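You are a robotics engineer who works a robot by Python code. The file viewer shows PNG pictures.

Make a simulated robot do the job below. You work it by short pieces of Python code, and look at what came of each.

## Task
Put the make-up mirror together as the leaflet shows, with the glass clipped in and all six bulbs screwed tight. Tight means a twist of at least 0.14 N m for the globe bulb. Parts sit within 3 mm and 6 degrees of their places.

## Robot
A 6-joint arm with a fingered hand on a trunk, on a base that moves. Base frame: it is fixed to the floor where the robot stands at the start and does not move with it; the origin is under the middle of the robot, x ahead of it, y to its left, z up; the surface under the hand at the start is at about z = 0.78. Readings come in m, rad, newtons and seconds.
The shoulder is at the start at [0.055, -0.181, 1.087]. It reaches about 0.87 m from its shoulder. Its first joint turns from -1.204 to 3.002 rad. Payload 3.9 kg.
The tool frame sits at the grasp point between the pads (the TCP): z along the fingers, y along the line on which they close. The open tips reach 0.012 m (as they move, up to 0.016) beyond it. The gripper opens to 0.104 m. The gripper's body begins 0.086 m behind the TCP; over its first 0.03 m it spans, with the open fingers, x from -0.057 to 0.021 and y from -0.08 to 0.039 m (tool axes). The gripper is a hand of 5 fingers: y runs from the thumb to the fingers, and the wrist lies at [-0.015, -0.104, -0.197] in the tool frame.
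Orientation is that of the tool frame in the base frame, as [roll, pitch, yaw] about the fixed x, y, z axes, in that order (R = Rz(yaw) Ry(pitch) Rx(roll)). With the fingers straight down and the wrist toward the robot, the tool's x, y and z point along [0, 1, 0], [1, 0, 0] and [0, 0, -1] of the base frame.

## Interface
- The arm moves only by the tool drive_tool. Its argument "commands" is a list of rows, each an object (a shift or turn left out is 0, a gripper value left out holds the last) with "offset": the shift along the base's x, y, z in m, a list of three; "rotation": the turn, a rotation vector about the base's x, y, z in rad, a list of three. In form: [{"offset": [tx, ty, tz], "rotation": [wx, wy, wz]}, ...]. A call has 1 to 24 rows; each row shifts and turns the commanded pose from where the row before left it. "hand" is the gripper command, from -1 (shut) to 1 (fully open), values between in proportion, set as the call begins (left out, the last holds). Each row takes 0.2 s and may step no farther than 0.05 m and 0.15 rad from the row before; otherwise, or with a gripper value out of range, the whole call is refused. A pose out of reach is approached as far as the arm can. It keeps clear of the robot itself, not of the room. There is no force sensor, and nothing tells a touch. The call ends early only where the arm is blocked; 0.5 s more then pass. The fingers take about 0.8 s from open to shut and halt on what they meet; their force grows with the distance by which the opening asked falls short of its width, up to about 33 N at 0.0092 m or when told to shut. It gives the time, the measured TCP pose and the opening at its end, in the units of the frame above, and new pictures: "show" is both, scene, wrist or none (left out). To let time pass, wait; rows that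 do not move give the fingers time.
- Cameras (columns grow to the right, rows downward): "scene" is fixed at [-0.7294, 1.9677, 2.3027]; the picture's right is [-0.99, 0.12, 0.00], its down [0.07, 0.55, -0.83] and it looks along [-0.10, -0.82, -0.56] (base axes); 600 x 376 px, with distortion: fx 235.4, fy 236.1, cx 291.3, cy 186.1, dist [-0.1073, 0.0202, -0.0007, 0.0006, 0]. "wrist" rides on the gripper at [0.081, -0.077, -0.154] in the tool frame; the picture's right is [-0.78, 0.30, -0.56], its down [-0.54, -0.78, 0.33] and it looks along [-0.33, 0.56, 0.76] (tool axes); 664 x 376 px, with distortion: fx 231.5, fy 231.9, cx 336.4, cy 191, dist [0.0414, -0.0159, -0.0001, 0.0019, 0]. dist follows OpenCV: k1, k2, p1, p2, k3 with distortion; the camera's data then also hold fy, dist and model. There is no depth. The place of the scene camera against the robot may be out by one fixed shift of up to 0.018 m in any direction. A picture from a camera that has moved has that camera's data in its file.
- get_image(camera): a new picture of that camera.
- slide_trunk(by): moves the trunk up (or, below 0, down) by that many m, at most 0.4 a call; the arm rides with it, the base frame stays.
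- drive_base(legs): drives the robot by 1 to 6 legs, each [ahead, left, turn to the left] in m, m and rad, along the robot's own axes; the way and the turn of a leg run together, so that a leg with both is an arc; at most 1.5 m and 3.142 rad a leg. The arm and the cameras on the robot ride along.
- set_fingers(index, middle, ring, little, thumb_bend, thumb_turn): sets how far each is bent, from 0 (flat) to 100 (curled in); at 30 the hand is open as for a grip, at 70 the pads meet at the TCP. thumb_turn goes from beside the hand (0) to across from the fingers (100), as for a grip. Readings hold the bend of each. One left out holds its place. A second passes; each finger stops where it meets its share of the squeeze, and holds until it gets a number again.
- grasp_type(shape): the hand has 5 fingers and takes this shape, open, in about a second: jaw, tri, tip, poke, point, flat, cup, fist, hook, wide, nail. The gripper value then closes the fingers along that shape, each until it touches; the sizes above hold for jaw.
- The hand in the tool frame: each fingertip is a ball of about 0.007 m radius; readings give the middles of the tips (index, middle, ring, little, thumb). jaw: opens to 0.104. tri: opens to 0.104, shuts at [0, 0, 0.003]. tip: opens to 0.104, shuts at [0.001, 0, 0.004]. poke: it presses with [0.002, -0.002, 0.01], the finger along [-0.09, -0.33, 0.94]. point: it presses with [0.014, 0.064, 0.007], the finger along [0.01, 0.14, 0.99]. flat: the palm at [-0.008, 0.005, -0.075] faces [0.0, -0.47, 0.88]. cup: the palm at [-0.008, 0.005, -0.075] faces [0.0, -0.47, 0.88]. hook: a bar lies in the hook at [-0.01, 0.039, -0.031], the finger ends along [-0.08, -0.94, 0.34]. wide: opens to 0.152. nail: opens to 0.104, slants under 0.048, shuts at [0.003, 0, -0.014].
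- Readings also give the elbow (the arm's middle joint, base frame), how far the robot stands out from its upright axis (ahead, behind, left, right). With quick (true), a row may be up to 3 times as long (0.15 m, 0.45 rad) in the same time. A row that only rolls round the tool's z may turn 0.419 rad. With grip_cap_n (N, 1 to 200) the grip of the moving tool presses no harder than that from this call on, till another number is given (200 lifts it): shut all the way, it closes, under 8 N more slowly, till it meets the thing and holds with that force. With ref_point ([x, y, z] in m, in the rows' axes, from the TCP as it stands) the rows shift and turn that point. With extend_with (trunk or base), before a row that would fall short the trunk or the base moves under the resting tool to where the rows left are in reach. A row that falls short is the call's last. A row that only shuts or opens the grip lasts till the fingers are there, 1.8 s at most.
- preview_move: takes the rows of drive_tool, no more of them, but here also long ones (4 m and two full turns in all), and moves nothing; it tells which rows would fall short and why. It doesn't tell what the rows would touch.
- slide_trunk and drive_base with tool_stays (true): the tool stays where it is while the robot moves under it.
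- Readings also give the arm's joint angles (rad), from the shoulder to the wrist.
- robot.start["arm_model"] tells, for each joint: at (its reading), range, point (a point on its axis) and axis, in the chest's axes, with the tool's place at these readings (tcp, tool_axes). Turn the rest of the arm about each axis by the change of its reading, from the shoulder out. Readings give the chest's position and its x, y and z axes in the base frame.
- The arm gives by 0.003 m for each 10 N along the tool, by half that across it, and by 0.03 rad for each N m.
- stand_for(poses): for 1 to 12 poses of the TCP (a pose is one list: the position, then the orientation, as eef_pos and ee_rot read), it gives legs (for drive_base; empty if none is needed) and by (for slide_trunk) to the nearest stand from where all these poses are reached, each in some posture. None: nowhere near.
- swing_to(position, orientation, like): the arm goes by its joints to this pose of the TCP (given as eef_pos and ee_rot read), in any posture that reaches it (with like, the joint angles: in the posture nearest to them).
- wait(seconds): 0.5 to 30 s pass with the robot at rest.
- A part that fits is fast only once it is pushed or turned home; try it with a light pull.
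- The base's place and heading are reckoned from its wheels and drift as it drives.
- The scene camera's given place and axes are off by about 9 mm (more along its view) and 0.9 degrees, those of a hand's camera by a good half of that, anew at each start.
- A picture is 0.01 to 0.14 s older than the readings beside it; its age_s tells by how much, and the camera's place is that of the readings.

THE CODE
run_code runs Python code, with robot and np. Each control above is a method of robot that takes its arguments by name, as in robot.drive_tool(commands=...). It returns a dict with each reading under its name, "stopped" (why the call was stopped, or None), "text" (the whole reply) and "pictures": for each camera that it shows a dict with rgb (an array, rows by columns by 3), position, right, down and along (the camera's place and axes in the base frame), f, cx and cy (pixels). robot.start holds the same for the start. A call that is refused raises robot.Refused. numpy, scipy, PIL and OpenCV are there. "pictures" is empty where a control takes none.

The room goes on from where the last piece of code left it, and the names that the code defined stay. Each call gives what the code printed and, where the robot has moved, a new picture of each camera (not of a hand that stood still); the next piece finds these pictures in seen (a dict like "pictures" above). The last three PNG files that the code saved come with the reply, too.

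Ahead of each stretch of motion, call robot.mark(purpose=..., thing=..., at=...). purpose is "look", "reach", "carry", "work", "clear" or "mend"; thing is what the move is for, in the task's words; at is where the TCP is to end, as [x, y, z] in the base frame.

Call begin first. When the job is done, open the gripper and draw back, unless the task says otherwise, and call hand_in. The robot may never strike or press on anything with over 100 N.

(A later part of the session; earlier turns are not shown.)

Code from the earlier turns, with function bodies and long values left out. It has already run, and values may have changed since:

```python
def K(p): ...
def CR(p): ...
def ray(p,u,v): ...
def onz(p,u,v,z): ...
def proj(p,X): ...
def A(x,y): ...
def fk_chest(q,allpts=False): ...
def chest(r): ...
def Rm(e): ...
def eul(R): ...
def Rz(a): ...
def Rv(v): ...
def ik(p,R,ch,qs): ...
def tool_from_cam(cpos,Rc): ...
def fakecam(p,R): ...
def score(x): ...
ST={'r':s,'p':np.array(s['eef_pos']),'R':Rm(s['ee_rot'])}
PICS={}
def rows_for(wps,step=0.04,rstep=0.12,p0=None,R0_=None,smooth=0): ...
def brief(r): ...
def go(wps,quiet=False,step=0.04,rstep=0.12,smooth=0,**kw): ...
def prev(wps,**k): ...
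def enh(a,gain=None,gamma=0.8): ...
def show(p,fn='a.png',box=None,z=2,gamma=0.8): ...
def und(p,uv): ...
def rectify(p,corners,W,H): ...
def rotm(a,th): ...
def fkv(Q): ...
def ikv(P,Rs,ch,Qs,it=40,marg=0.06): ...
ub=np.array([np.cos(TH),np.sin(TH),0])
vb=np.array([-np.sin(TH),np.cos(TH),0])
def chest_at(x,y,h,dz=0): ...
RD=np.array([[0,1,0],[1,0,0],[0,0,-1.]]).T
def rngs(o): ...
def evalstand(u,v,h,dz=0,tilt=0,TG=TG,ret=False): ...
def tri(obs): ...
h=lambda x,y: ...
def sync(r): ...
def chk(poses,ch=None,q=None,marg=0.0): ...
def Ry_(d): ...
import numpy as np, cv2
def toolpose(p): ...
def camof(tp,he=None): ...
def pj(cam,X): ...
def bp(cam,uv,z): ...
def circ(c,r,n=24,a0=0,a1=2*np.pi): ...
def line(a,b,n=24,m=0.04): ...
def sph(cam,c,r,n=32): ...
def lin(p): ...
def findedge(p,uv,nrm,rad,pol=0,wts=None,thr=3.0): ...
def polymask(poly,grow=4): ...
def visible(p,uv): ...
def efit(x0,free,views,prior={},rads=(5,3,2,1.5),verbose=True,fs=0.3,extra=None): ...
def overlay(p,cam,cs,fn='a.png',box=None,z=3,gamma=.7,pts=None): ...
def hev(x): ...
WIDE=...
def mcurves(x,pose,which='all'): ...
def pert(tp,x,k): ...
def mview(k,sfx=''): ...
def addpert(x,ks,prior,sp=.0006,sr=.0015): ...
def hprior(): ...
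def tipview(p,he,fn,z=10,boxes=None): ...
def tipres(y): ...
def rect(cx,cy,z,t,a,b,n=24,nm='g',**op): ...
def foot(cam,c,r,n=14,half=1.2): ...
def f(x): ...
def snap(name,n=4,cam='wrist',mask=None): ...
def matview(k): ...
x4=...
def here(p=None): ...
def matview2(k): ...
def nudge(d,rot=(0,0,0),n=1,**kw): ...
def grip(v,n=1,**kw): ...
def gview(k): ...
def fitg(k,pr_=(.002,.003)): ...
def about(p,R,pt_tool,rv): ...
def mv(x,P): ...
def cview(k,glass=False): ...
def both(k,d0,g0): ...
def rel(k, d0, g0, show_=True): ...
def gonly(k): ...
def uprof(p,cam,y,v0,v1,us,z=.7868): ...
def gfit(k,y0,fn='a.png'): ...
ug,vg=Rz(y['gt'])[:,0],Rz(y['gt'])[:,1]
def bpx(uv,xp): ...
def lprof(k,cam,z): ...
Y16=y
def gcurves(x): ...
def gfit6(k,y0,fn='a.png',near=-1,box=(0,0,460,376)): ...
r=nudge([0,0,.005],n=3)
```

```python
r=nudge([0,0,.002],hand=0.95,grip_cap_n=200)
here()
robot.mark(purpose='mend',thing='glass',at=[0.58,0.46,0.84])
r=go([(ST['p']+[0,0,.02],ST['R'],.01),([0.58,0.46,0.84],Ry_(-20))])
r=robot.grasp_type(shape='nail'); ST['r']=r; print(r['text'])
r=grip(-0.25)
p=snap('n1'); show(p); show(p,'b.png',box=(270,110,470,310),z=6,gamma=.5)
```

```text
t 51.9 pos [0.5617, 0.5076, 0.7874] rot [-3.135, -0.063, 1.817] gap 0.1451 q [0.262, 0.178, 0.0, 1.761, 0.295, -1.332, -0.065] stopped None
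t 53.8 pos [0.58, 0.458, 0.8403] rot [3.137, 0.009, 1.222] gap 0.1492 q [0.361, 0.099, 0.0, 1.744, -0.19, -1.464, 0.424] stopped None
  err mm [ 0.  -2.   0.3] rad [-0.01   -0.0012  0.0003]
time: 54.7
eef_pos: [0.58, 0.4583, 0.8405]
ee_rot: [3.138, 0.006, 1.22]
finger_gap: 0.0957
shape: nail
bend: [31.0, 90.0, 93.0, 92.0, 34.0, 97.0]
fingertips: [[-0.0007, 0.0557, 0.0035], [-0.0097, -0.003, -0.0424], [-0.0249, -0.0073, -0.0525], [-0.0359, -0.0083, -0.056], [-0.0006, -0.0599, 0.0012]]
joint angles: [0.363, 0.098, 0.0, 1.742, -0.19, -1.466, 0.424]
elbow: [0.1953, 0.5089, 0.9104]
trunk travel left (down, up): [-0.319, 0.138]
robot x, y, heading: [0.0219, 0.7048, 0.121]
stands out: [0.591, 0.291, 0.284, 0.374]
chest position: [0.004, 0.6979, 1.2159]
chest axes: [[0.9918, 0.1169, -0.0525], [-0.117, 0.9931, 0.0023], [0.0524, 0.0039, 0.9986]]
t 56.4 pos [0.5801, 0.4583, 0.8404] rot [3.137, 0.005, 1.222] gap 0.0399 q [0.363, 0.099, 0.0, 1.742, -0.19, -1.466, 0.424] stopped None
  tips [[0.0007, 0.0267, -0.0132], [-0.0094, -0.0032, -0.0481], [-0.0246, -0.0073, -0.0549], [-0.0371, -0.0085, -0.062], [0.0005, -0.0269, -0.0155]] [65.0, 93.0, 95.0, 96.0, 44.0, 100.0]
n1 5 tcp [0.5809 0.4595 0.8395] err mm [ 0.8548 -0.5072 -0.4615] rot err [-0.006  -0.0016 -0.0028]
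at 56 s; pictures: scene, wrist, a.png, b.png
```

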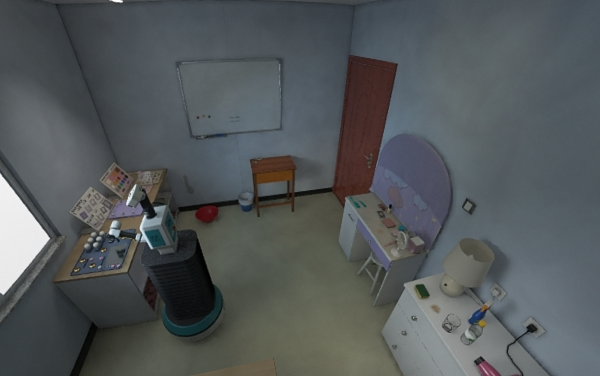

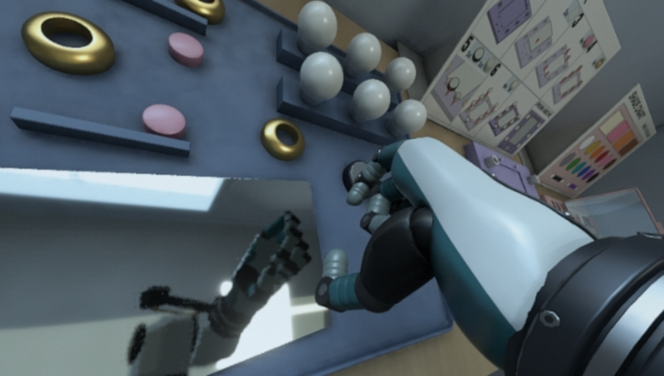

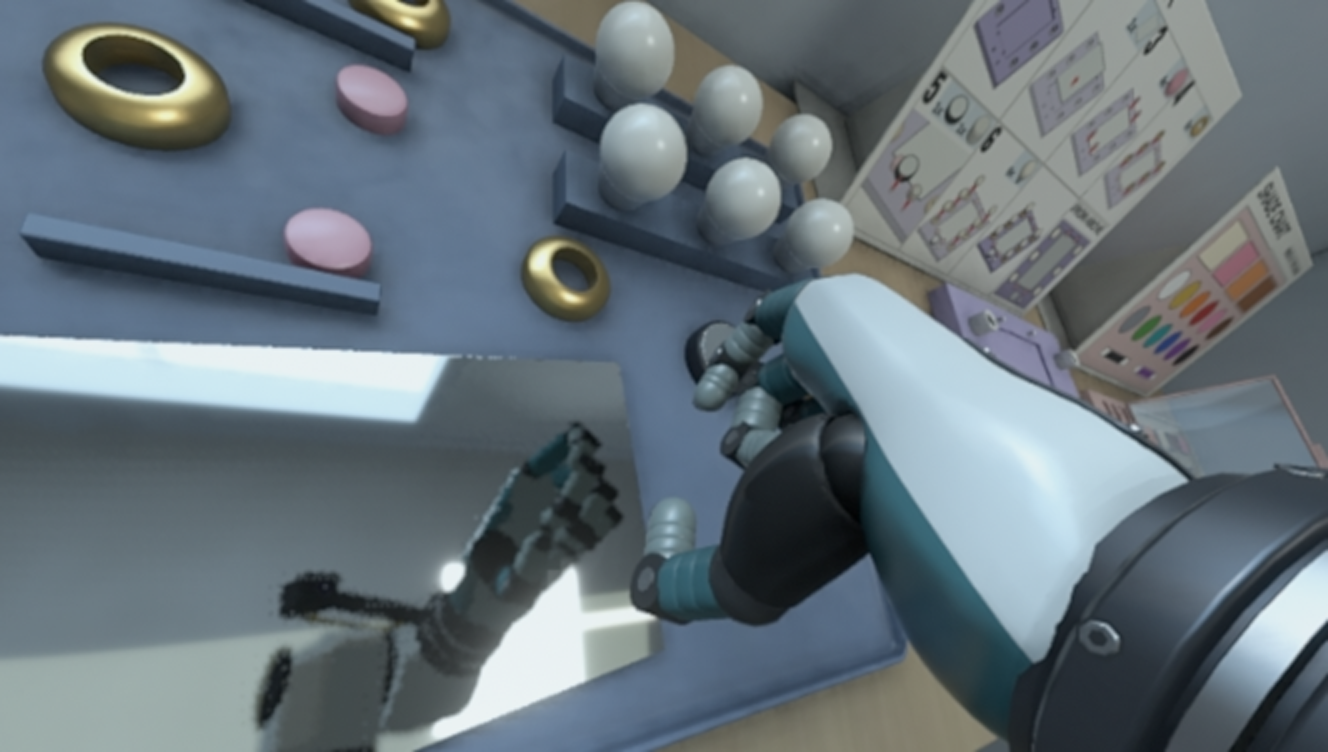

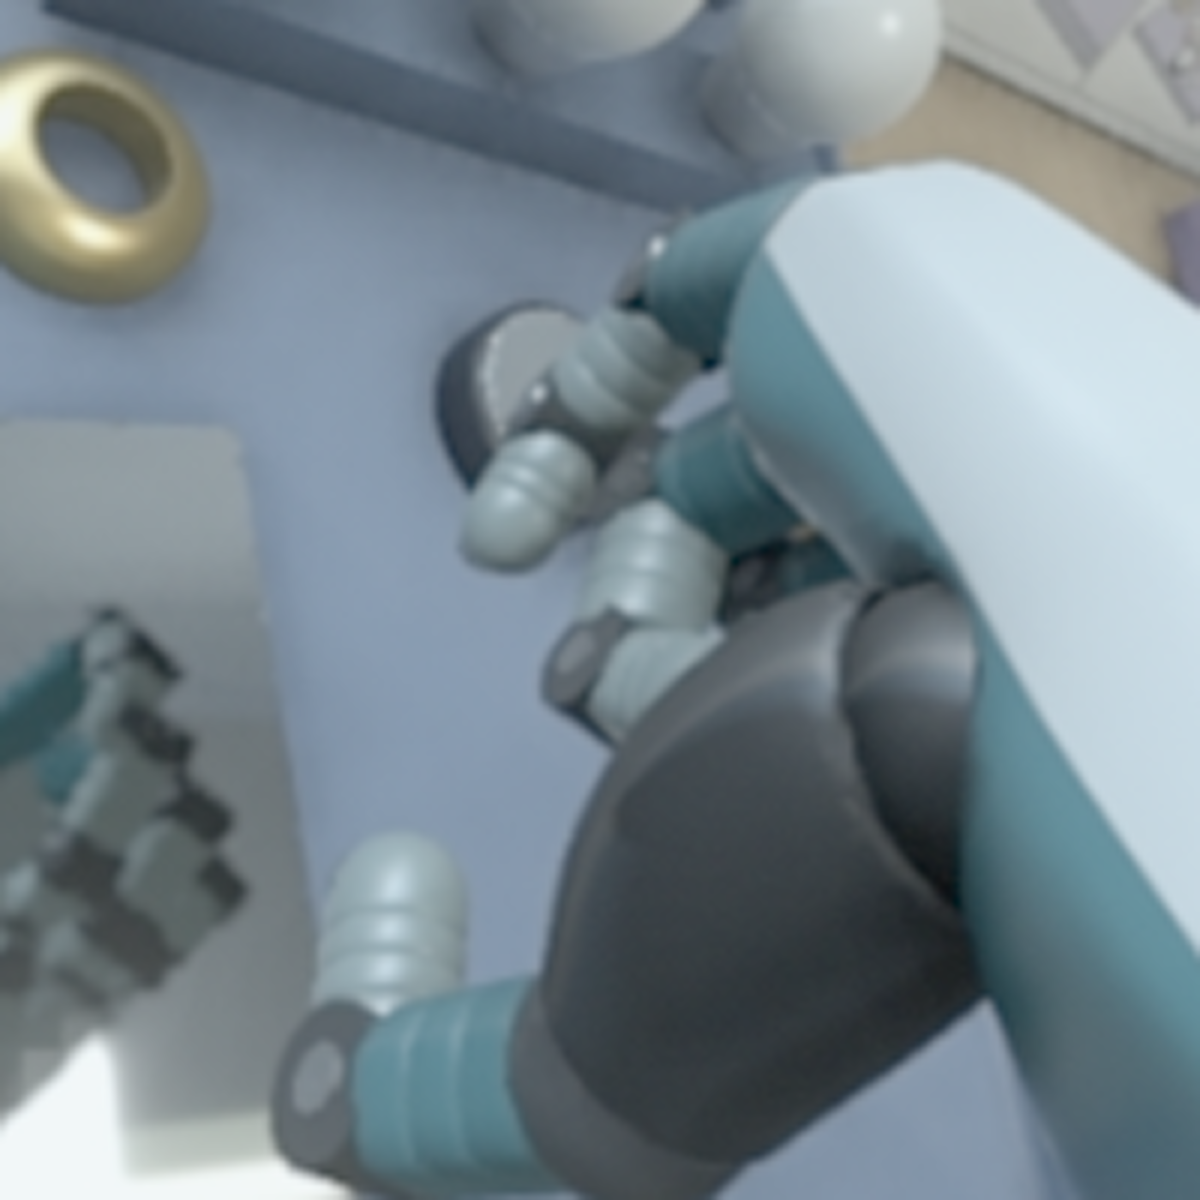

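```python
camT=camof((np.zeros(3),np.eye(3)))
def b6(x,y): return (270+x/6-.42,110+y/6-.42)
for xp in(.006,.008): print('index DIP',bpx([b6(538,400)],xp),'PIP',bpx([b6(645,265)],xp+.001))
for xp in(.008,.010): print('thumb IP',bpx([b6(318,1077)],xp))
print('tips',bpx([b6(510,522),b6(395,905)],0.0006))
print(bpx([b6(510,522)],.0007)-np.array(ST['r']['fingertips'])[0])
# reach check for a tilted scoop at the right short edge
yy=Y16; G=np.array([.549,.556,.787]); RG_=Rz(.240); ug,vg=RG_[:,0],RG_[:,1]
def Rscoop(tau,gt=.24): return Rz(gt-np.pi/2)@RD@Rv([tau,0,0])
print(Rscoop(.6).round(2))
E=G+.02*ug-.115*vg
for tau in(.5,.7): chk([(E+[0,0,.06],Rscoop(tau)),(E+[0,0,.02],Rscoop(tau)),(E+[0,-.11,.05],Rscoop(tau,.115))])
```

```text
index DIP [[ 0.006   0.0428 -0.0182]] PIP [[ 0.007   0.0572 -0.0365]]
index DIP [[ 0.008   0.0395 -0.0219]] PIP [[ 0.009   0.0534 -0.0397]]
thumb IP [[ 0.008  -0.0509 -0.0228]]
thumb IP [[ 0.01   -0.0517 -0.0264]]
tips [[ 0.0006  0.0275 -0.0117]
 [ 0.0006 -0.0286 -0.0138]]
[[0.     0.0007 0.0013]]
[[ 0.97  0.2  -0.13]
 [ 0.24 -0.8   0.55]
 [ 0.   -0.56 -0.83]]
[0.596 0.449 0.847] [ 0.71  0.19  0.    1.3   0.01 -1.92  1.34] OK
[0.596 0.449 0.807] [ 0.67  0.18  0.    1.22  0.01 -1.82  1.35] OK
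[0.596 0.339 0.837] [ 0.72  0.41  0.    1.15  0.18 -1.82  1.36] OK
[0.596 0.449 0.847] [ 0.74  0.28  0.    1.24  0.29 -1.95  1.37] OK
[0.596 0.449 0.807] [ 0.71  0.27  0.    1.15  0.27 -1.84  1.35] OK
[0.596 0.339 0.837] [ 0.78  0.48  0.    1.04  0.42 -1.82  1.34] OK
at 56 s; pictures: none, as the robot has not moved
```

```python
r=robot.grasp_type(shape='tri'); ST['r']=r
here()
Rs=Rscoop(.55); ft=np.array([-.0025,.0245,.004])
tipw=G+.02*ug-.132*vg+[0,0,.028]
Ph=tipw-Rs@ft
robot.mark(purpose='mend',thing='glass',at=Ph.round(3).tolist())
prev([(Ph,Rs)])
r=go([(Ph,Rs)],hand=-0.33); print(r['fingertips'],r['bend'])
p=snap('s1'); show(p); show(p,'b.png',box=(270,110,470,310),z=6,gamma=.5)
```

```text
10 every row is in reach
fingertips at the last pose, as now bent (base frame): [[0.617, 0.406, 0.801], [0.6, 0.401, 0.799], [0.578, 0.422, 0.884], [0.567, 0.416, 0.89], [0.585, 0.5, 0.863]]
t 60.5 pos [0.5986, 0.4493, 0.8331] rot [-2.586, -0.002, 0.244] gap 0.0351 q [0.7, 0.204, 0.0, 1.278, 0.079, -1.909, 1.347] stopped None
  err mm [ 0.836  -2.0891  1.8841] rad [ 0.0059 -0.0006  0.004 ]
[[0.0091, 0.0251, 0.0039], [-0.0091, 0.0238, 0.0041], [-0.0246, -0.0073, -0.0549], [-0.0362, -0.0078, -0.0618], [0.0008, -0.0255, 0.0034]] [56.0, 57.0, 95.0, 96.0, 57.0, 100.0]
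s1 5 tcp [0.6006 0.4505 0.8334] err mm [ 2.8117 -0.8544  2.1598] rot err [ 0.0088 -0.0031  0.0009]
at 61 s; pictures: scene, wrist, a.png, b.png
```

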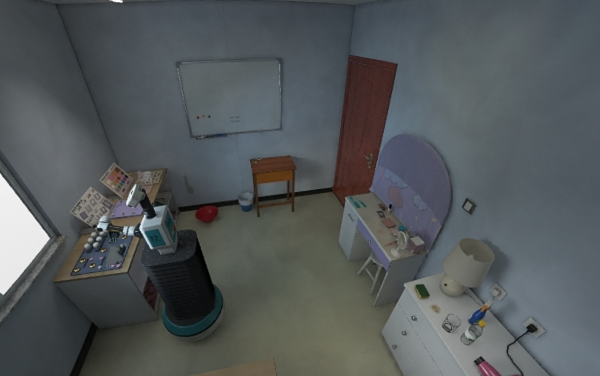

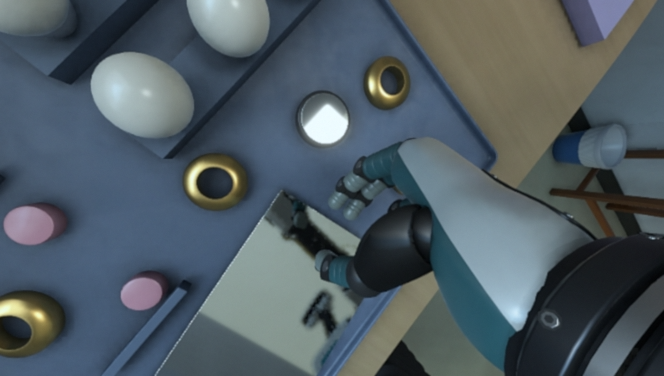

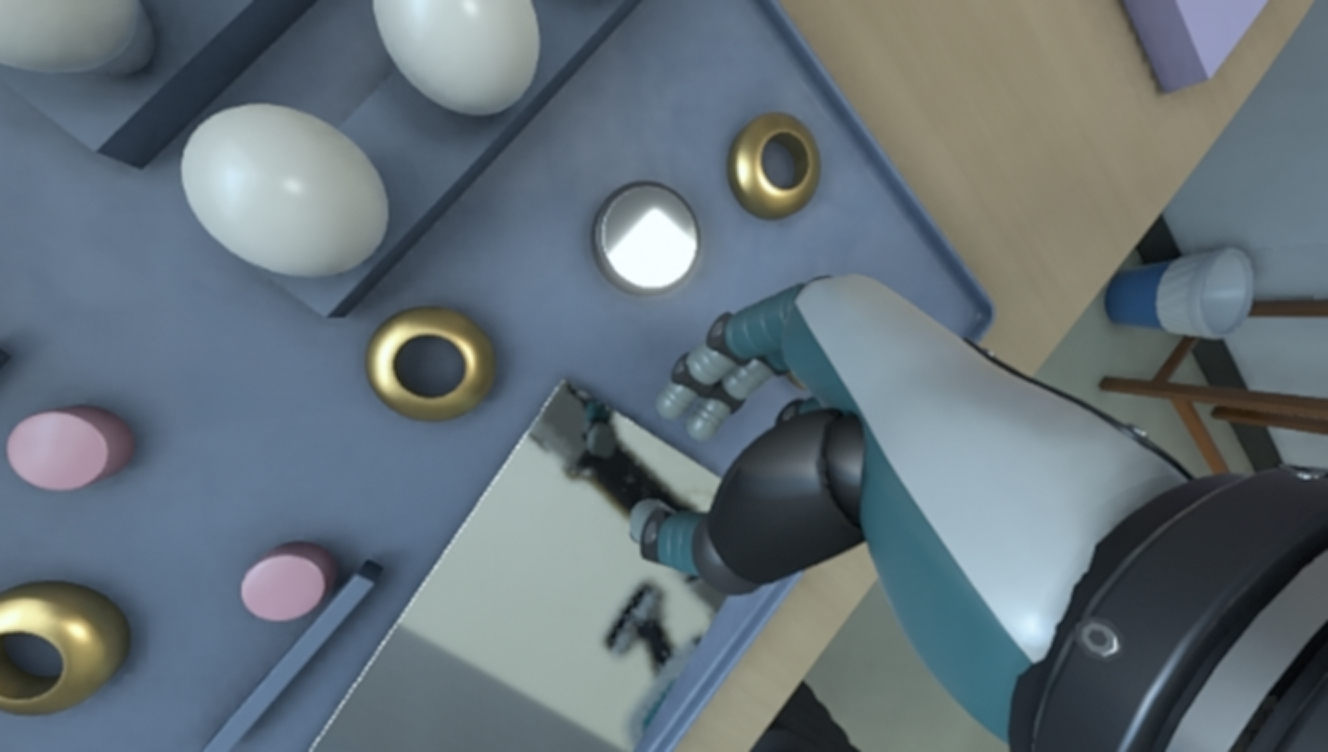

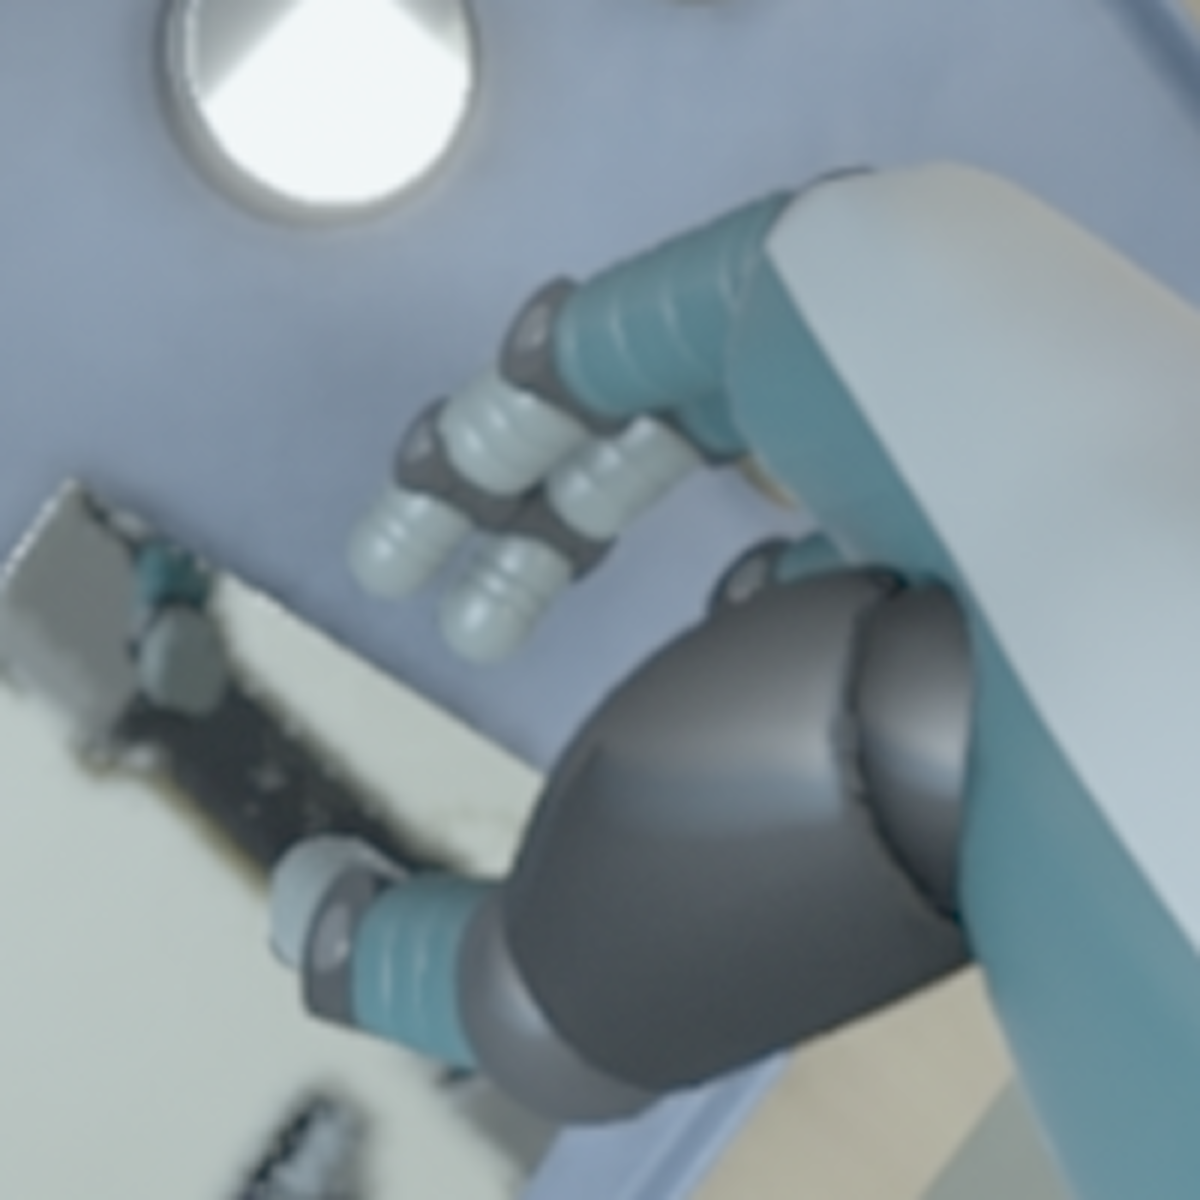

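```python
for xp in(.0145,.0165): print('DIP',bpx([b6(422,443)],xp),'PIP',bpx([b6(535,325)],xp+.0015))
print('tip',bpx([b6(390,556)],.009),bpx([b6(482,620)],-.009))
def gfit_s(k,y0,free=('gx','gy','gt'),fn='a.png',box=(120,60,460,376)):
    def f(x):
        g=gcurves(x)[0]; return camof(pert(toolpose(PICS[k]),x,k),hev(x)),[g[2],g[3]]
    y=dict(y0); y.setdefault('ga',0.); y.setdefault('gb',0.)
    y=efit(y,list(free),[(PICS[k],f)],rads=(7,4,3,2))
    _,o,R=gcurves(y); tp=toolpose(PICS[k]); tips=tp[0]+np.array(PICS[k]['r']['fingertips'])@tp[1].T; print((tips-o)@R)
    cam,cs=f(y); overlay(PICS[k],cam,cs+[('t',)+sph(cam,a,.007,20) for a in tips[[0,1,4]]],fn,box=box,z=4,gamma=.6); return y
TRI=polymask([(326,205),(335,178),(352,158),(400,138),(445,138),(490,168),(600,232),(664,228),(664,376),(500,376),(432,270),(370,298),(320,280),(313,252),(350,255),(365,225),(345,222)],3)
PICS['s1']['mask']=TRI
y=gfit_s('s1',dict(Y16,gx=.549,gy=.556,gz=.787,ga=0.,gb=0.))
```

```text
DIP [[ 0.0145  0.0348 -0.0054]] PIP [[ 0.016   0.0428 -0.0293]]
DIP [[ 0.0165  0.0312 -0.0099]] PIP [[ 0.018   0.0389 -0.0333]]
tip [[0.009  0.0217 0.0034]] [[-0.009   0.022   0.0044]]
n 89 med|r| 0.088 rms 0.469
  gx=552.68(0.08) gy=556.86(0.10) gt=239.86(1.48)
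[[ 0.0305 -0.1339  0.0298]
 [ 0.0123 -0.1327  0.0303]
 [-0.0036 -0.1376  0.0967]
 [-0.0152 -0.1408  0.1028]
 [ 0.022  -0.0912  0.057 ]]
at 61 s; pictures: a.png
```

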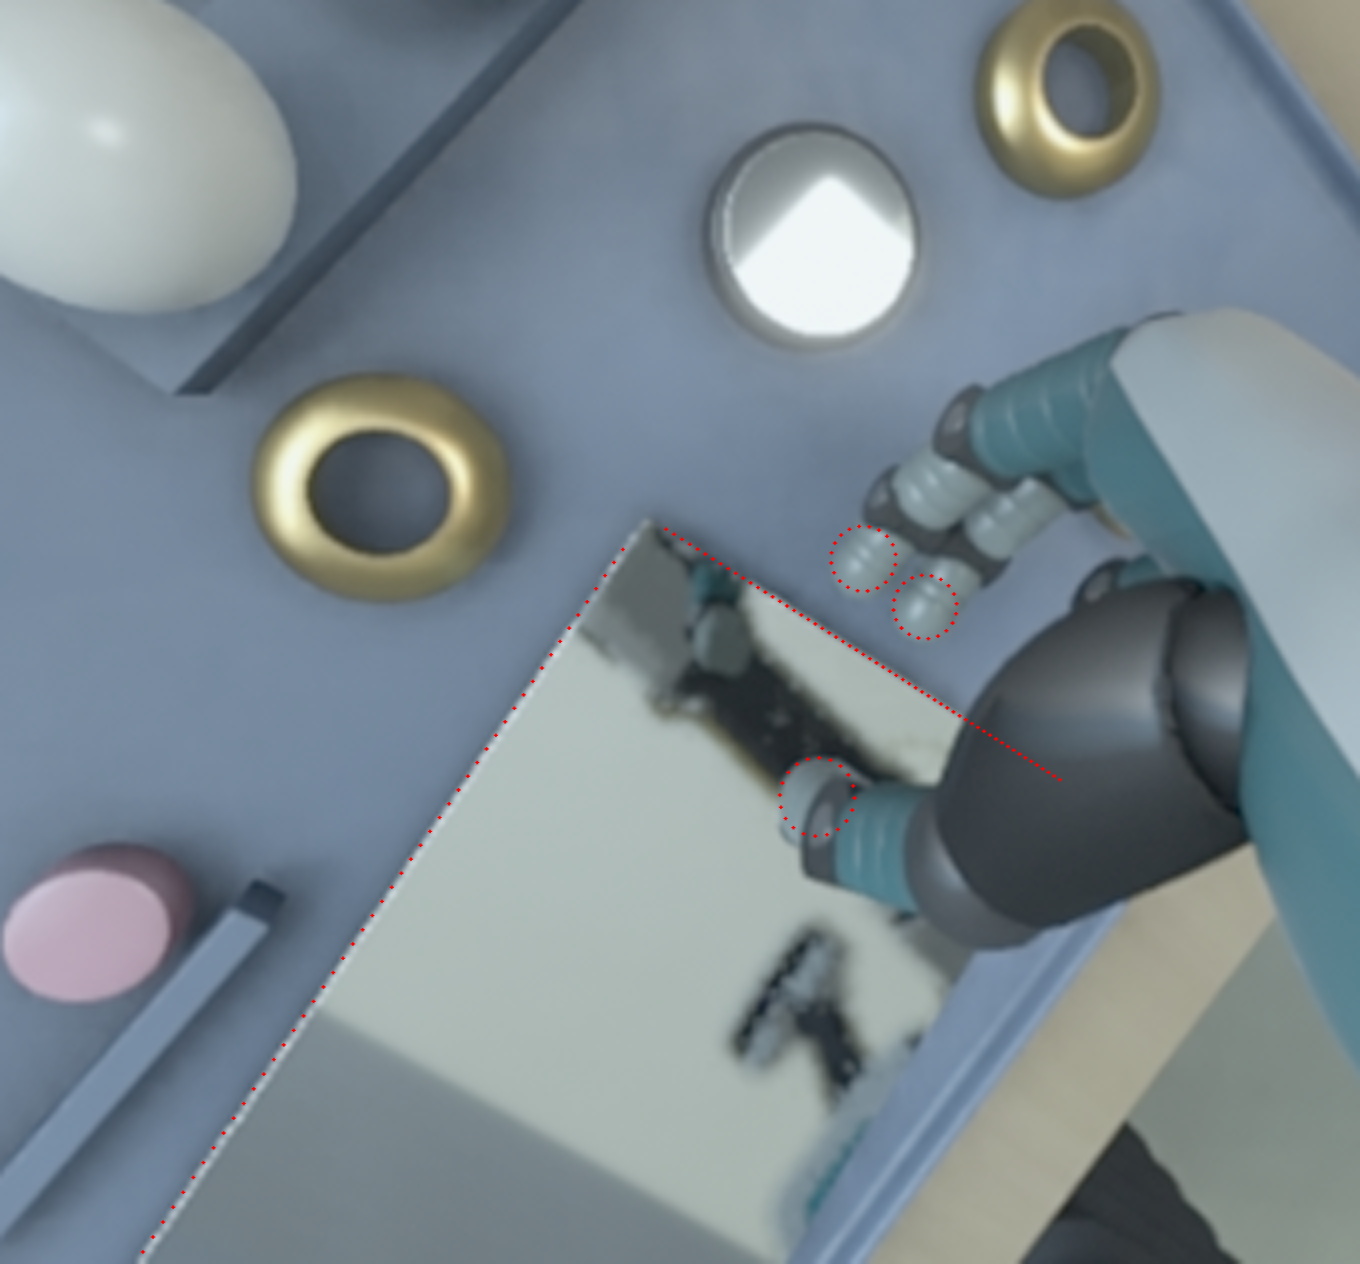

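```python
YS=y
here(PICS['s1'])
# tray references seen in s1
cam=camof(toolpose(PICS['s1']))
REF={}
for k,uv,z,rr in(('r3',(215,181.5),.788,.0235),('mag',(323.5,118.5),.7945,.0205),('r1',(386.7,82.7),.788,.0235),('c2',(141.5,294),.7945,.0132)):
    c=bp(cam,[uv],z)[0]; REF.update({k+'x':c[0],k+'y':c[1],k+'z':z,k+'r':rr})
RN=['r3','mag','r1','c2']
def refview(k,names=RN):
    p=PICS[k]; tp=toolpose(p)
    def f(x):
        return camof(pert(tp,x,k),hev(x)),[(n,)+circ([x[n+'x'],x[n+'y'],x[n+'z']],x[n+'r'],36)+(dict(wts=[-.7,0,.7]) if n[0]=='r' else dict(pol=-1) if n[0]=='c' else {},) for n in names]
    return p,f
XR=efit(dict(x4,**REF),[n+a for n in RN for a in 'xyr'],[refview('s1')],rads=(4,3,2))
r=go([(ST['p']-.058*ug+.002*vg+[0,0,-.006],Rs,.03),(ST['p']-.060*ug+.003*vg+[0,0,-.018],Rs,.006)])
p=snap('s2',mask=TRI)
def refpose(k,X0=None,d0=(0,0,0),sp=.004):
    x=dict(XR); pp={}; f=addpert(x,[k],pp,sp,.003)
    for i in range(3): x[f'{k}_{i}']=d0[i]; pp[f'{k}_{i}']=(d0[i],sp)
    x=efit(x,f,[refview(k)],prior=pp,rads=(6,4,2)); tp=pert(toolpose(PICS[k]),x,k); print(k,'hand in tray frame',tp[0],eul(tp[1]),'vs cmd',(tp[0]-ST['p'])*1000)
    tips=tp[0]+np.array(PICS[k]['r']['fingertips'])@tp[1].T; print(tips[[0,1,4]]); return x,tp
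x,tp=refpose('s2'); y=gfit_s('s2',dict(x,**{k:YS[k] for k in('gx','gy','gz','gt')}),box=(120,60,460,376))
```

```text
n 144 med|r| 0.098 rms 0.438
  r3x=688.16(0.13) r3y=496.56(0.12) r3r=24.12(0.09) magx=669.23(0.13) magy=390.15(0.14) magr=22.06(0.09) r1x=654.39(0.36) r1y=315.88(0.32) r1r=25.26(0.24) c2x=660.78(0.09) c2y=594.85(0.09) c2r=13.27(0.06)
t 62.0 pos [0.5381, 0.4388, 0.8147] rot [-2.596, 0.003, 0.243] gap 0.0351 q [0.489, 0.257, 0.0, 1.555, 0.145, -1.979, 1.396] stopped None
  err mm [-3.4823 -0.3865 -0.6757] rad [-0.005   0.0019  0.003 ]
s2 5 tcp [0.5412 0.4389 0.8156] err mm [-0.3495 -0.3123  0.2457] rot err [-0.004   0.0006 -0.0007]
n 120 med|r| 0.256 rms 0.73
  s2_0=-0.89(0.13) s2_1=0.24(0.25) s2_2=-0.47(0.40) s2_3=4.50(2.20) s2_4=1.89(2.82) s2_5=-2.43(0.86)
s2 hand in tray frame [0.5403 0.4391 0.8152] [-2.5905  0.0023  0.2368] vs cmd [-1.2396 -0.0736 -0.2228]
[[0.5537 0.4224 0.7987]
 [0.5357 0.4193 0.7992]
 [0.5356 0.4622 0.8256]]
n 109 med|r| 0.073 rms 0.266
  gx=551.20(0.05) gy=556.73(0.09) gt=237.29(0.87)
[[-0.0283 -0.1316  0.0122]
 [-0.0465 -0.1304  0.0128]
 [-0.0619 -0.1345  0.0794]
 [-0.0735 -0.1377  0.0855]
 [-0.0366 -0.0887  0.039 ]]
at 62 s; pictures: scene, wrist, a.png
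```

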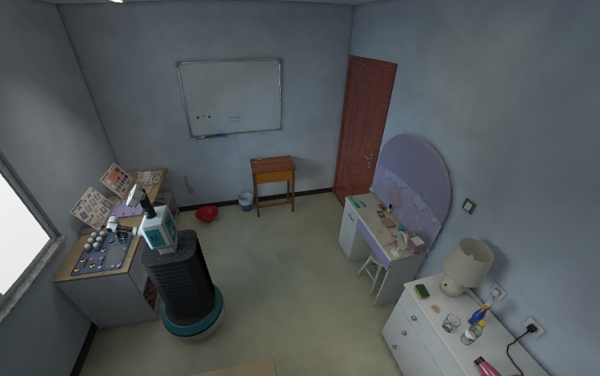

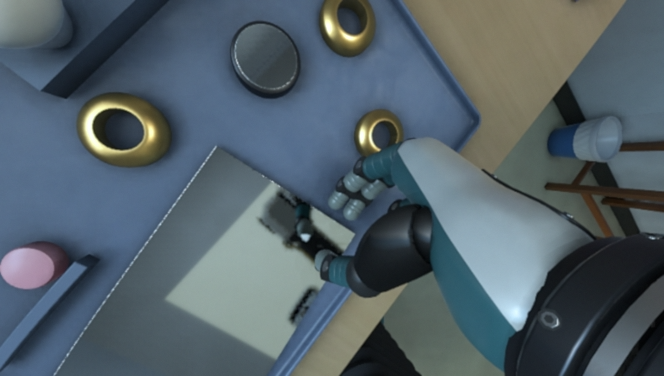

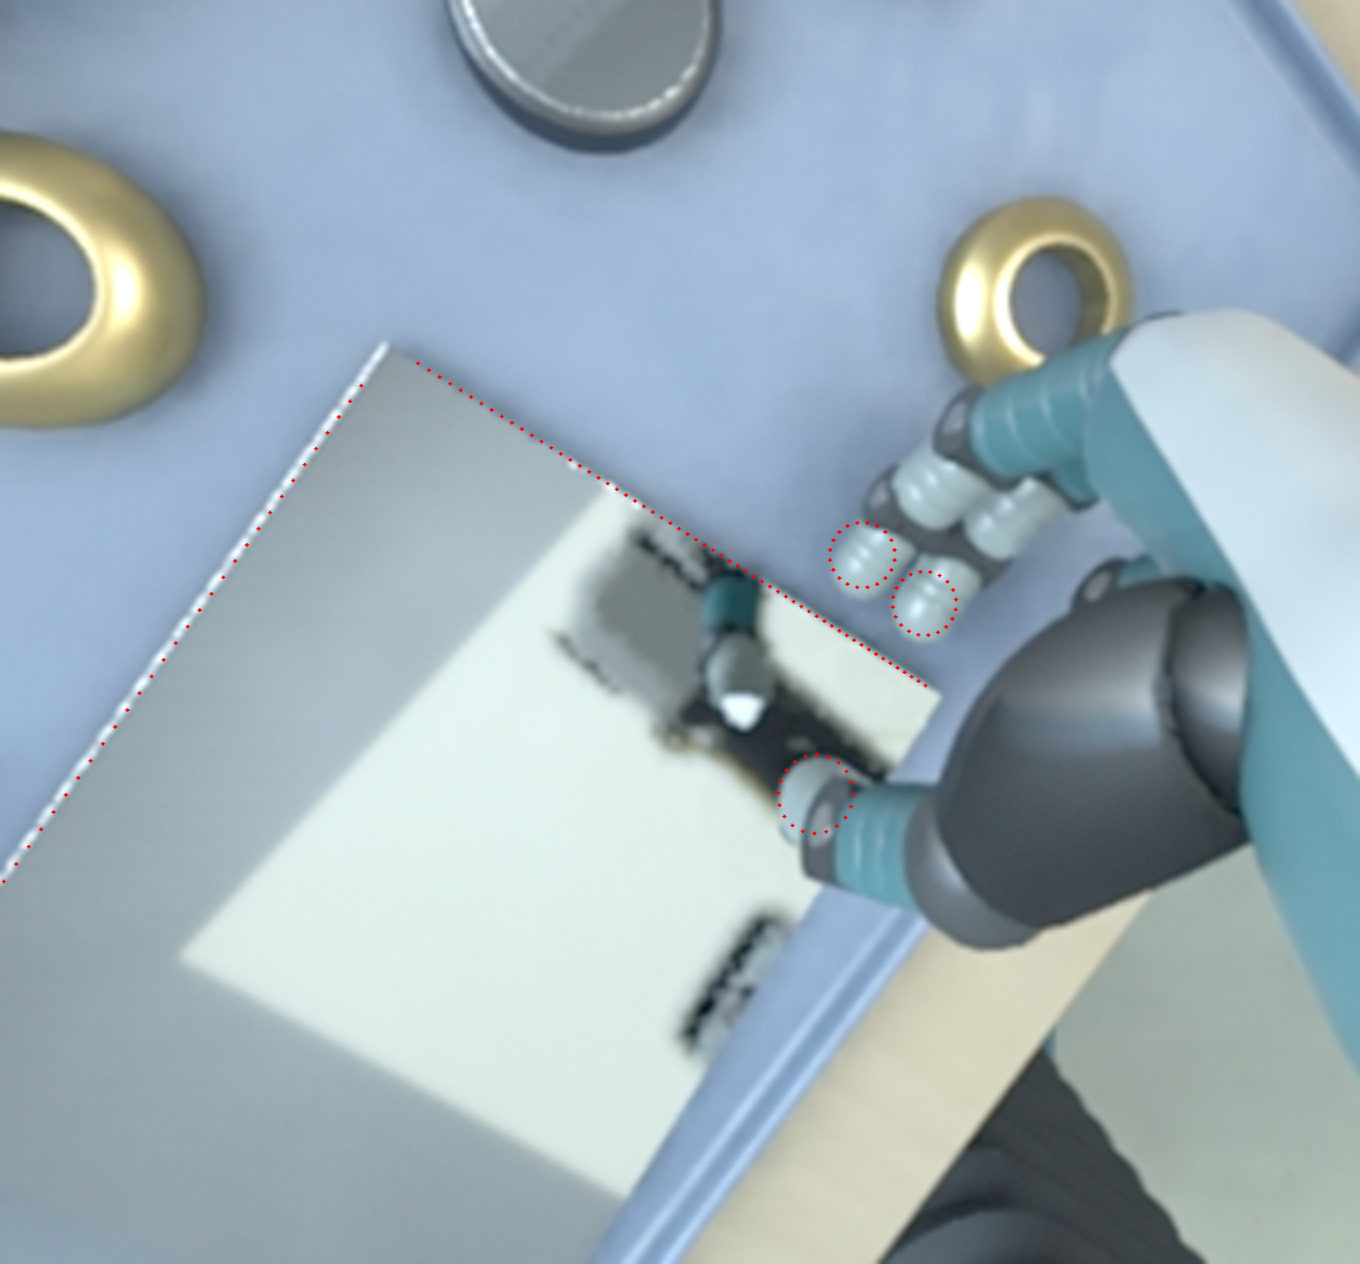

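```python
G=np.array([.551,.5567,.787]); RG_=Rz(.238); ug,vg=RG_[:,0],RG_[:,1]
Q_=G+RG_@[0.0,.115+.012,0]
path=[]
for a,H in((0,0),(0,.045),(-.25,.045),(-.53,.045),(-.53,.0)):
    Rr=Rz(a); tip=Q_+Rr@RG_@[-.037,-.235,0]+[0,0,H+.006]; R=Rr@Rs; path.append((tip-R@ft,R))
cp,cR=chest(ST['r'])
for dz in(0,.08):
  for du,dv in((0,0),(-.1,0),(-.15,0),(-.2,0),(-.1,.1),(-.15,.1),(-.1,.2)):
    Q,e=ikv([p for p,_ in path],[R for _,R in path],(cp+du*ub+dv*vb+[0,0,dz],cR),ST['r']['joint angles'],marg=0)
    print(dz,du,dv,'err',e.round(3),'q6',Q[:,5].round(2),'q4',Q[:,3].round(2),'q1',Q[:,0].round(2))
```

```text
0 0 0 err [0.    0.029 0.074 0.123 0.059] q6 [-1.96 -2.01 -2.01 -2.01 -2.01] q4 [1.54 1.62 1.89 2.16 2.04] q1 [0.49 0.54 0.38 0.24 0.15]
0 -0.1 0 err [0.    0.    0.009 0.066 0.019] q6 [-1.71 -1.84 -2.01 -2.01 -2.01] q4 [0.93 1.03 1.41 1.72 1.64] q1 [0.85 0.87 0.67 0.5  0.44]
0 -0.15 0 err [0.048 0.    0.    0.03  0.   ] q6 [-1.36 -1.58 -1.9  -2.01 -1.97] q4 [0.3  0.49 1.1  1.47 1.4 ] q1 [1.23 1.15 0.84 0.64 0.59]
0 -0.2 0 err [0.286 0.264 0.    0.    0.   ] q6 [-1.27 -1.38 -1.68 -1.97 -1.85] q4 [0.3  0.3  0.65 1.19 1.1 ] q1 [1.4  1.42 1.08 0.8  0.76]
0 -0.1 0.1 err [0.    0.    0.    0.035 0.   ] q6 [-1.56 -1.7  -1.94 -2.01 -1.99] q4 [0.63 0.78 1.26 1.64 1.56] q1 [0.99 0.98 0.71 0.49 0.44]
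0 -0.15 0.1 err [0.235 0.107 0.    0.005 0.   ] q6 [-1.33 -1.27 -1.78 -2.01 -1.9 ] q4 [0.3  0.3  0.9  1.37 1.29] q1 [1.3  1.43 0.92 0.66 0.62]
0 -0.1 0.2 err [0.222 0.135 0.    0.    0.   ] q6 [-1.29 -1.31 -1.76 -1.96 -1.85] q4 [0.3  0.3  0.93 1.43 1.34] q1 [1.3  1.37 0.85 0.53 0.5 ]
0.08 0 0 err [0.    0.    0.    0.017 0.   ] q6 [-1.73 -1.86 -1.97 -2.01 -1.91] q4 [1.35 1.47 1.73 1.96 1.85] q1 [0.44 0.46 0.28 0.11 0.07]
0.08 -0.1 0 err [0. 0. 0. 0. 0.] q6 [-1.42 -1.6  -1.81 -1.96 -1.82] q4 [0.61 0.83 1.25 1.57 1.45] q1 [0.88 0.84 0.6  0.41 0.38]
0.08 -0.15 0 err [0.24 0.09 0.   0.   0.  ] q6 [-1.24 -1.2  -1.67 -1.87 -1.73] q4 [0.3  0.3  0.91 1.32 1.2 ] q1 [1.15 1.26 0.8  0.56 0.55]
0.08 -0.2 0 err [0.31  0.332 0.062 0.    0.   ] q6 [-0.98 -1.29 -1.31 -1.74 -1.59] q4 [0.3  0.3  0.3  1.01 0.86] q1 [1.43 1.31 1.18 0.75 0.75]
0.08 -0.1 0.1 err [0.113 0.    0.    0.    0.   ] q6 [-1.15 -1.38 -1.71 -1.89 -1.75] q4 [0.3  0.4  1.08 1.48 1.36] q1 [1.14 1.05 0.66 0.42 0.4 ]
0.08 -0.15 0.1 err [0.288 0.267 0.    0.    0.   ] q6 [-1.07 -1.26 -1.52 -1.8  -1.66] q4 [0.3  0.3  0.63 1.21 1.07] q1 [1.31 1.28 0.93 0.6  0.6 ]
0.08 -0.1 0.2 err [0.299 0.258 0.    0.    0.   ] q6 [-1.13 -1.23 -1.5  -1.75 -1.62] q4 [0.3  0.3  0.65 1.25 1.11] q1 [1.24 1.26 0.87 0.49 0.5 ]
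at 62 s; pictures: none, as the robot has not moved
```

```python
r=robot.slide_trunk(by=0.125,tool_stays=True); ST['r']=r; print(r['text'])
cp,cR=chest(r)
for du in(0,-.04,-.07):
    Q,e=ikv([p for p,_ in path],[R for _,R in path],(cp+du*ub,cR),r['joint angles'],marg=0)
    print(du,'err',e.round(3),'q6',Q[:,5].round(2),'q4',Q[:,3].round(2),'q1',Q[:,0].round(2))
p=snap('s3',mask=TRI); x,tp=refpose('s3')
```

```text
time: 64.5
eef_pos: [0.5384, 0.4392, 0.8142]
ee_rot: [-2.596, 0.003, 0.243]
finger_gap: 0.0351
shape: tri
bend: [56.0, 57.0, 95.0, 96.0, 57.0, 100.0]
fingertips: [[0.0091, 0.0251, 0.0039], [-0.0091, 0.0238, 0.0041], [-0.0246, -0.0073, -0.0549], [-0.0362, -0.0078, -0.0618], [0.0008, -0.0255, 0.0034]]
joint angles: [0.44, 0.192, 0.0, 1.133, 0.073, -1.56, 1.363]
elbow: [0.2227, 0.483, 1.0627]
trunk travel left (down, up): [-0.444, 0.013]
robot x, y, heading: [0.0219, 0.7048, 0.121]
stands out: [0.52, 0.291, 0.284, 0.407]
chest position: [-0.009, 0.6972, 1.34]
chest axes: [[0.9931, 0.117, -0.0018], [-0.117, 0.9931, 0.0026], [0.0021, -0.0024, 1.0]]
0 err [0. 0. 0. 0. 0.] q6 [-1.54 -1.69 -1.81 -1.9  -1.75] q4 [1.11 1.27 1.55 1.79 1.66] q1 [0.44 0.44 0.24 0.06 0.05]
-0.04 err [0. 0. 0. 0. 0.] q6 [-1.43 -1.6  -1.75 -1.87 -1.72] q4 [0.83 1.02 1.37 1.64 1.51] q1 [0.62 0.59 0.37 0.19 0.17]
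-0.07 err [0. 0. 0. 0. 0.] q6 [-1.28 -1.5  -1.7  -1.83 -1.69] q4 [0.48 0.78 1.21 1.52 1.38] q1 [0.81 0.73 0.48 0.28 0.27]
s3 5 tcp [0.5416 0.4393 0.8151] err mm [ 0.017   0.1475 -0.2375] rot err [-0.0041  0.0008 -0.0004]
n 120 med|r| 0.275 rms 0.725
  s3_0=-0.87(0.13) s3_1=0.32(0.24) s3_2=-0.57(0.39) s3_3=4.81(2.00) s3_4=2.02(2.87) s3_5=-2.42(0.82)
s3 hand in tray frame [0.5407 0.4397 0.8146] [-2.5902  0.0026  0.2372] vs cmd [-0.8551  0.4671 -0.8104]
[[0.5541 0.423  0.7981]
 [0.5361 0.4199 0.7986]
 [0.536  0.4627 0.825 ]]
at 65 s; pictures: scene, wrist
```

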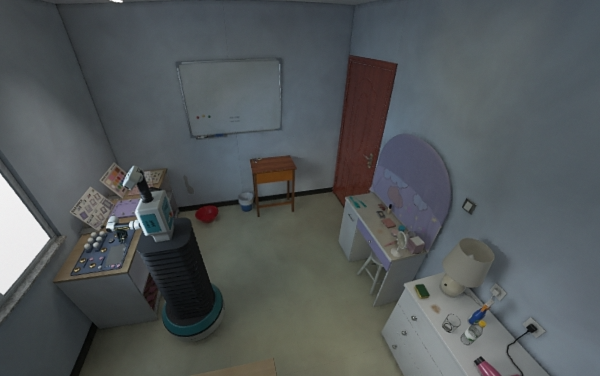

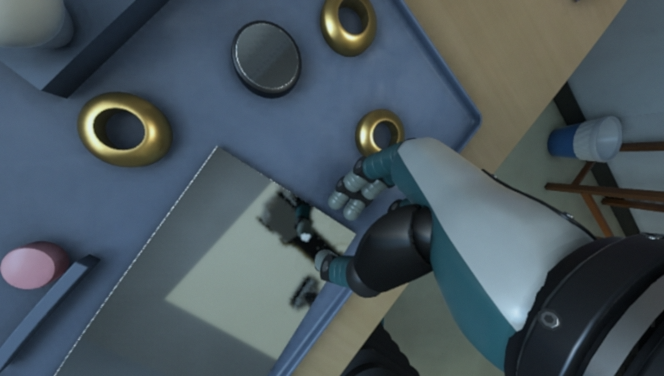

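```python
nudge(.004*vg+[0,0,-.007],n=3)
p=snap('s4',mask=TRI); x,tp=refpose('s4'); print(ST['r']['fingertips'])
y=gfit_s('s4',dict(x,**{k:YS[k] for k in('gx','gy','gz','gt')}),box=(240,120,420,300))
```

```text
t 65.4 pos [0.5388, 0.4423, 0.8098] rot [-2.596, 0.003, 0.243] gap 0.0351 q [0.438, 0.183, 0.0, 1.121, 0.066, -1.546, 1.367] stopped None
s4 5 tcp [0.5407 0.4413 0.8076] err mm [ 0.0538 -1.7712 -0.7861] rot err [-0.0022  0.0003  0.0013]
n 115 med|r| 0.243 rms 0.799
  s4_0=-0.91(0.11) s4_1=1.75(0.22) s4_2=1.39(0.39) s4_3=2.90(1.89) s4_4=2.09(2.90) s4_5=-4.15(0.81)
s4 hand in tray frame [0.5398 0.443  0.809 ] [-2.5904  0.0022  0.2372] vs cmd [-0.8534 -0.0241  0.6057]
[[0.5531 0.4264 0.7925]
 [0.5352 0.4233 0.793 ]
 [0.5351 0.4661 0.8194]]
[[0.0091, 0.0251, 0.0039], [-0.0091, 0.0238, 0.0041], [-0.0246, -0.0073, -0.0549], [-0.0362, -0.0078, -0.0618], [0.0008, -0.0255, 0.0034]]
n 96 med|r| 0.093 rms 0.421
  gx=551.14(0.06) gy=556.95(0.14) gt=237.13(0.87)
[[-0.0282 -0.1293  0.0042]
 [-0.0464 -0.1282  0.0047]
 [-0.0618 -0.1324  0.0713]
 [-0.0734 -0.1356  0.0774]
 [-0.0366 -0.0864  0.031 ]]
at 65 s; pictures: scene, wrist, a.png
```

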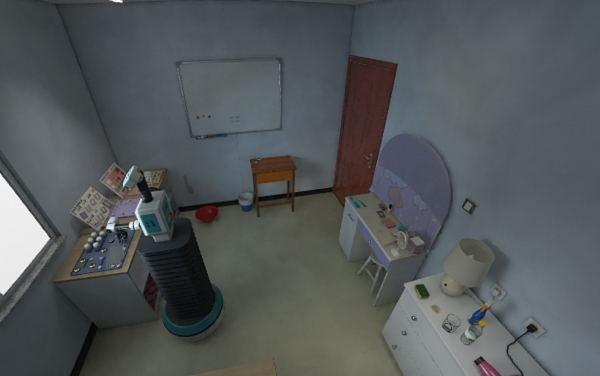

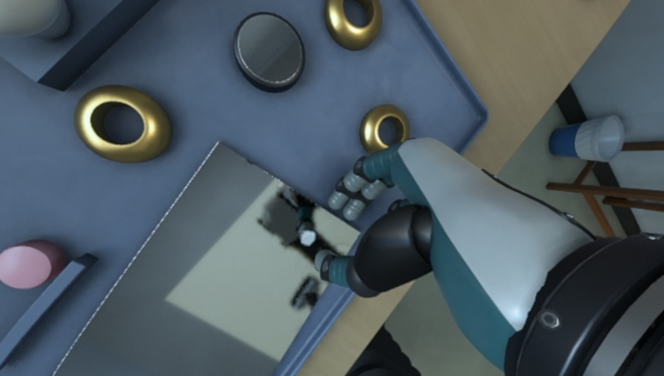

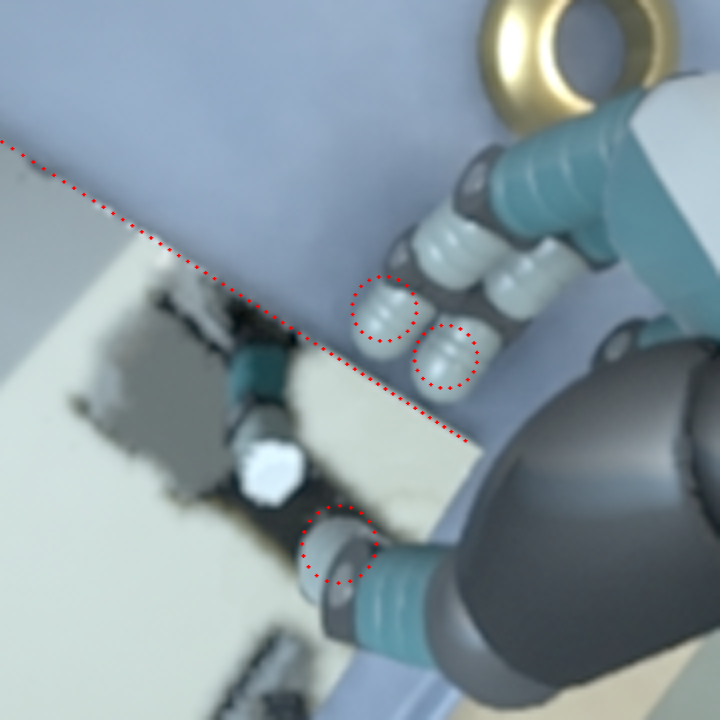

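```python
def gfit_s(k,y0,free=('gx','gy','gt'),fn='a.png',box=(120,60,460,376),z=4,rads=(7,4,3,2),prior={},edges=(2,3)):
    def f(x):
        g=gcurves(x)[0]; return camof(pert(toolpose(PICS[k]),x,k),hev(x)),[g[i] for i in edges]
    y=dict(y0); y.setdefault('ga',0.); y.setdefault('gb',0.)
    y=efit(y,list(free),[(PICS[k],f)],rads=rads,prior=prior)
    _,o,R=gcurves(y); tp=pert(toolpose(PICS[k]),y,k); tips=tp[0]+np.array(PICS[k]['r']['fingertips'])@tp[1].T; print(((tips-o)@R)[[0,1,4]])
    cam,cs=f(y); overlay(PICS[k],cam,cs+[('t',)+sph(cam,a,.007,20) for a in tips[[0,1,4]]],fn,box=box,z=z,gamma=.6); return y
nudge([0,0,-.001])
nudge(.011*vg,n=4)
p=snap('s5',mask=TRI); x,tp=refpose('s5'); print(ST['r']['fingertips'])
y=gfit_s('s5',dict(x,**{k:y[k] for k in('gx','gy','gz','gt')}),box=(240,120,420,300),z=6)
```

```text
t 66.1 pos [0.5378, 0.4424, 0.8072] rot [-2.596, 0.002, 0.242] gap 0.0351 q [0.438, 0.183, 0.0, 1.115, 0.066, -1.541, 1.367] stopped None
t 67.3 pos [0.5349, 0.4531, 0.808] rot [-2.598, 0.004, 0.244] gap 0.0351 q [0.428, 0.162, 0.0, 1.134, 0.045, -1.55, 1.379] stopped None
s5 5 tcp [0.5384 0.4524 0.8074] err mm [ 0.3754 -1.3984  0.0579] rot err [-0.004  -0.0005 -0.0007]
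n 109 med|r| 0.212 rms 0.751
  s5_0=-1.17(0.11) s5_1=1.51(0.20) s5_2=-0.16(0.38) s5_3=2.11(1.68) s5_4=1.66(2.71) s5_5=-3.31(0.85)
s5 hand in tray frame [0.5373 0.4539 0.8073] [-2.5931  0.0016  0.236 ] vs cmd [-0.7938  0.116  -0.1066]
[[0.5506 0.4372 0.7908]
 [0.5326 0.4341 0.7914]
 [0.5325 0.477  0.8177]]
[[0.0091, 0.0251, 0.0039], [-0.0091, 0.0238, 0.0041], [-0.0246, -0.0073, -0.0549], [-0.0362, -0.0078, -0.0618], [0.0008, -0.0255, 0.0034]]
n 91 med|r| 0.102 rms 0.482
  gx=550.62(0.06) gy=562.96(0.16) gt=224.68(0.86)
[[-0.028  -0.1226  0.0038]
 [-0.0463 -0.1216  0.0044]
 [-0.0368 -0.0798  0.0307]]
at 67 s; pictures: scene, wrist, a.png
```

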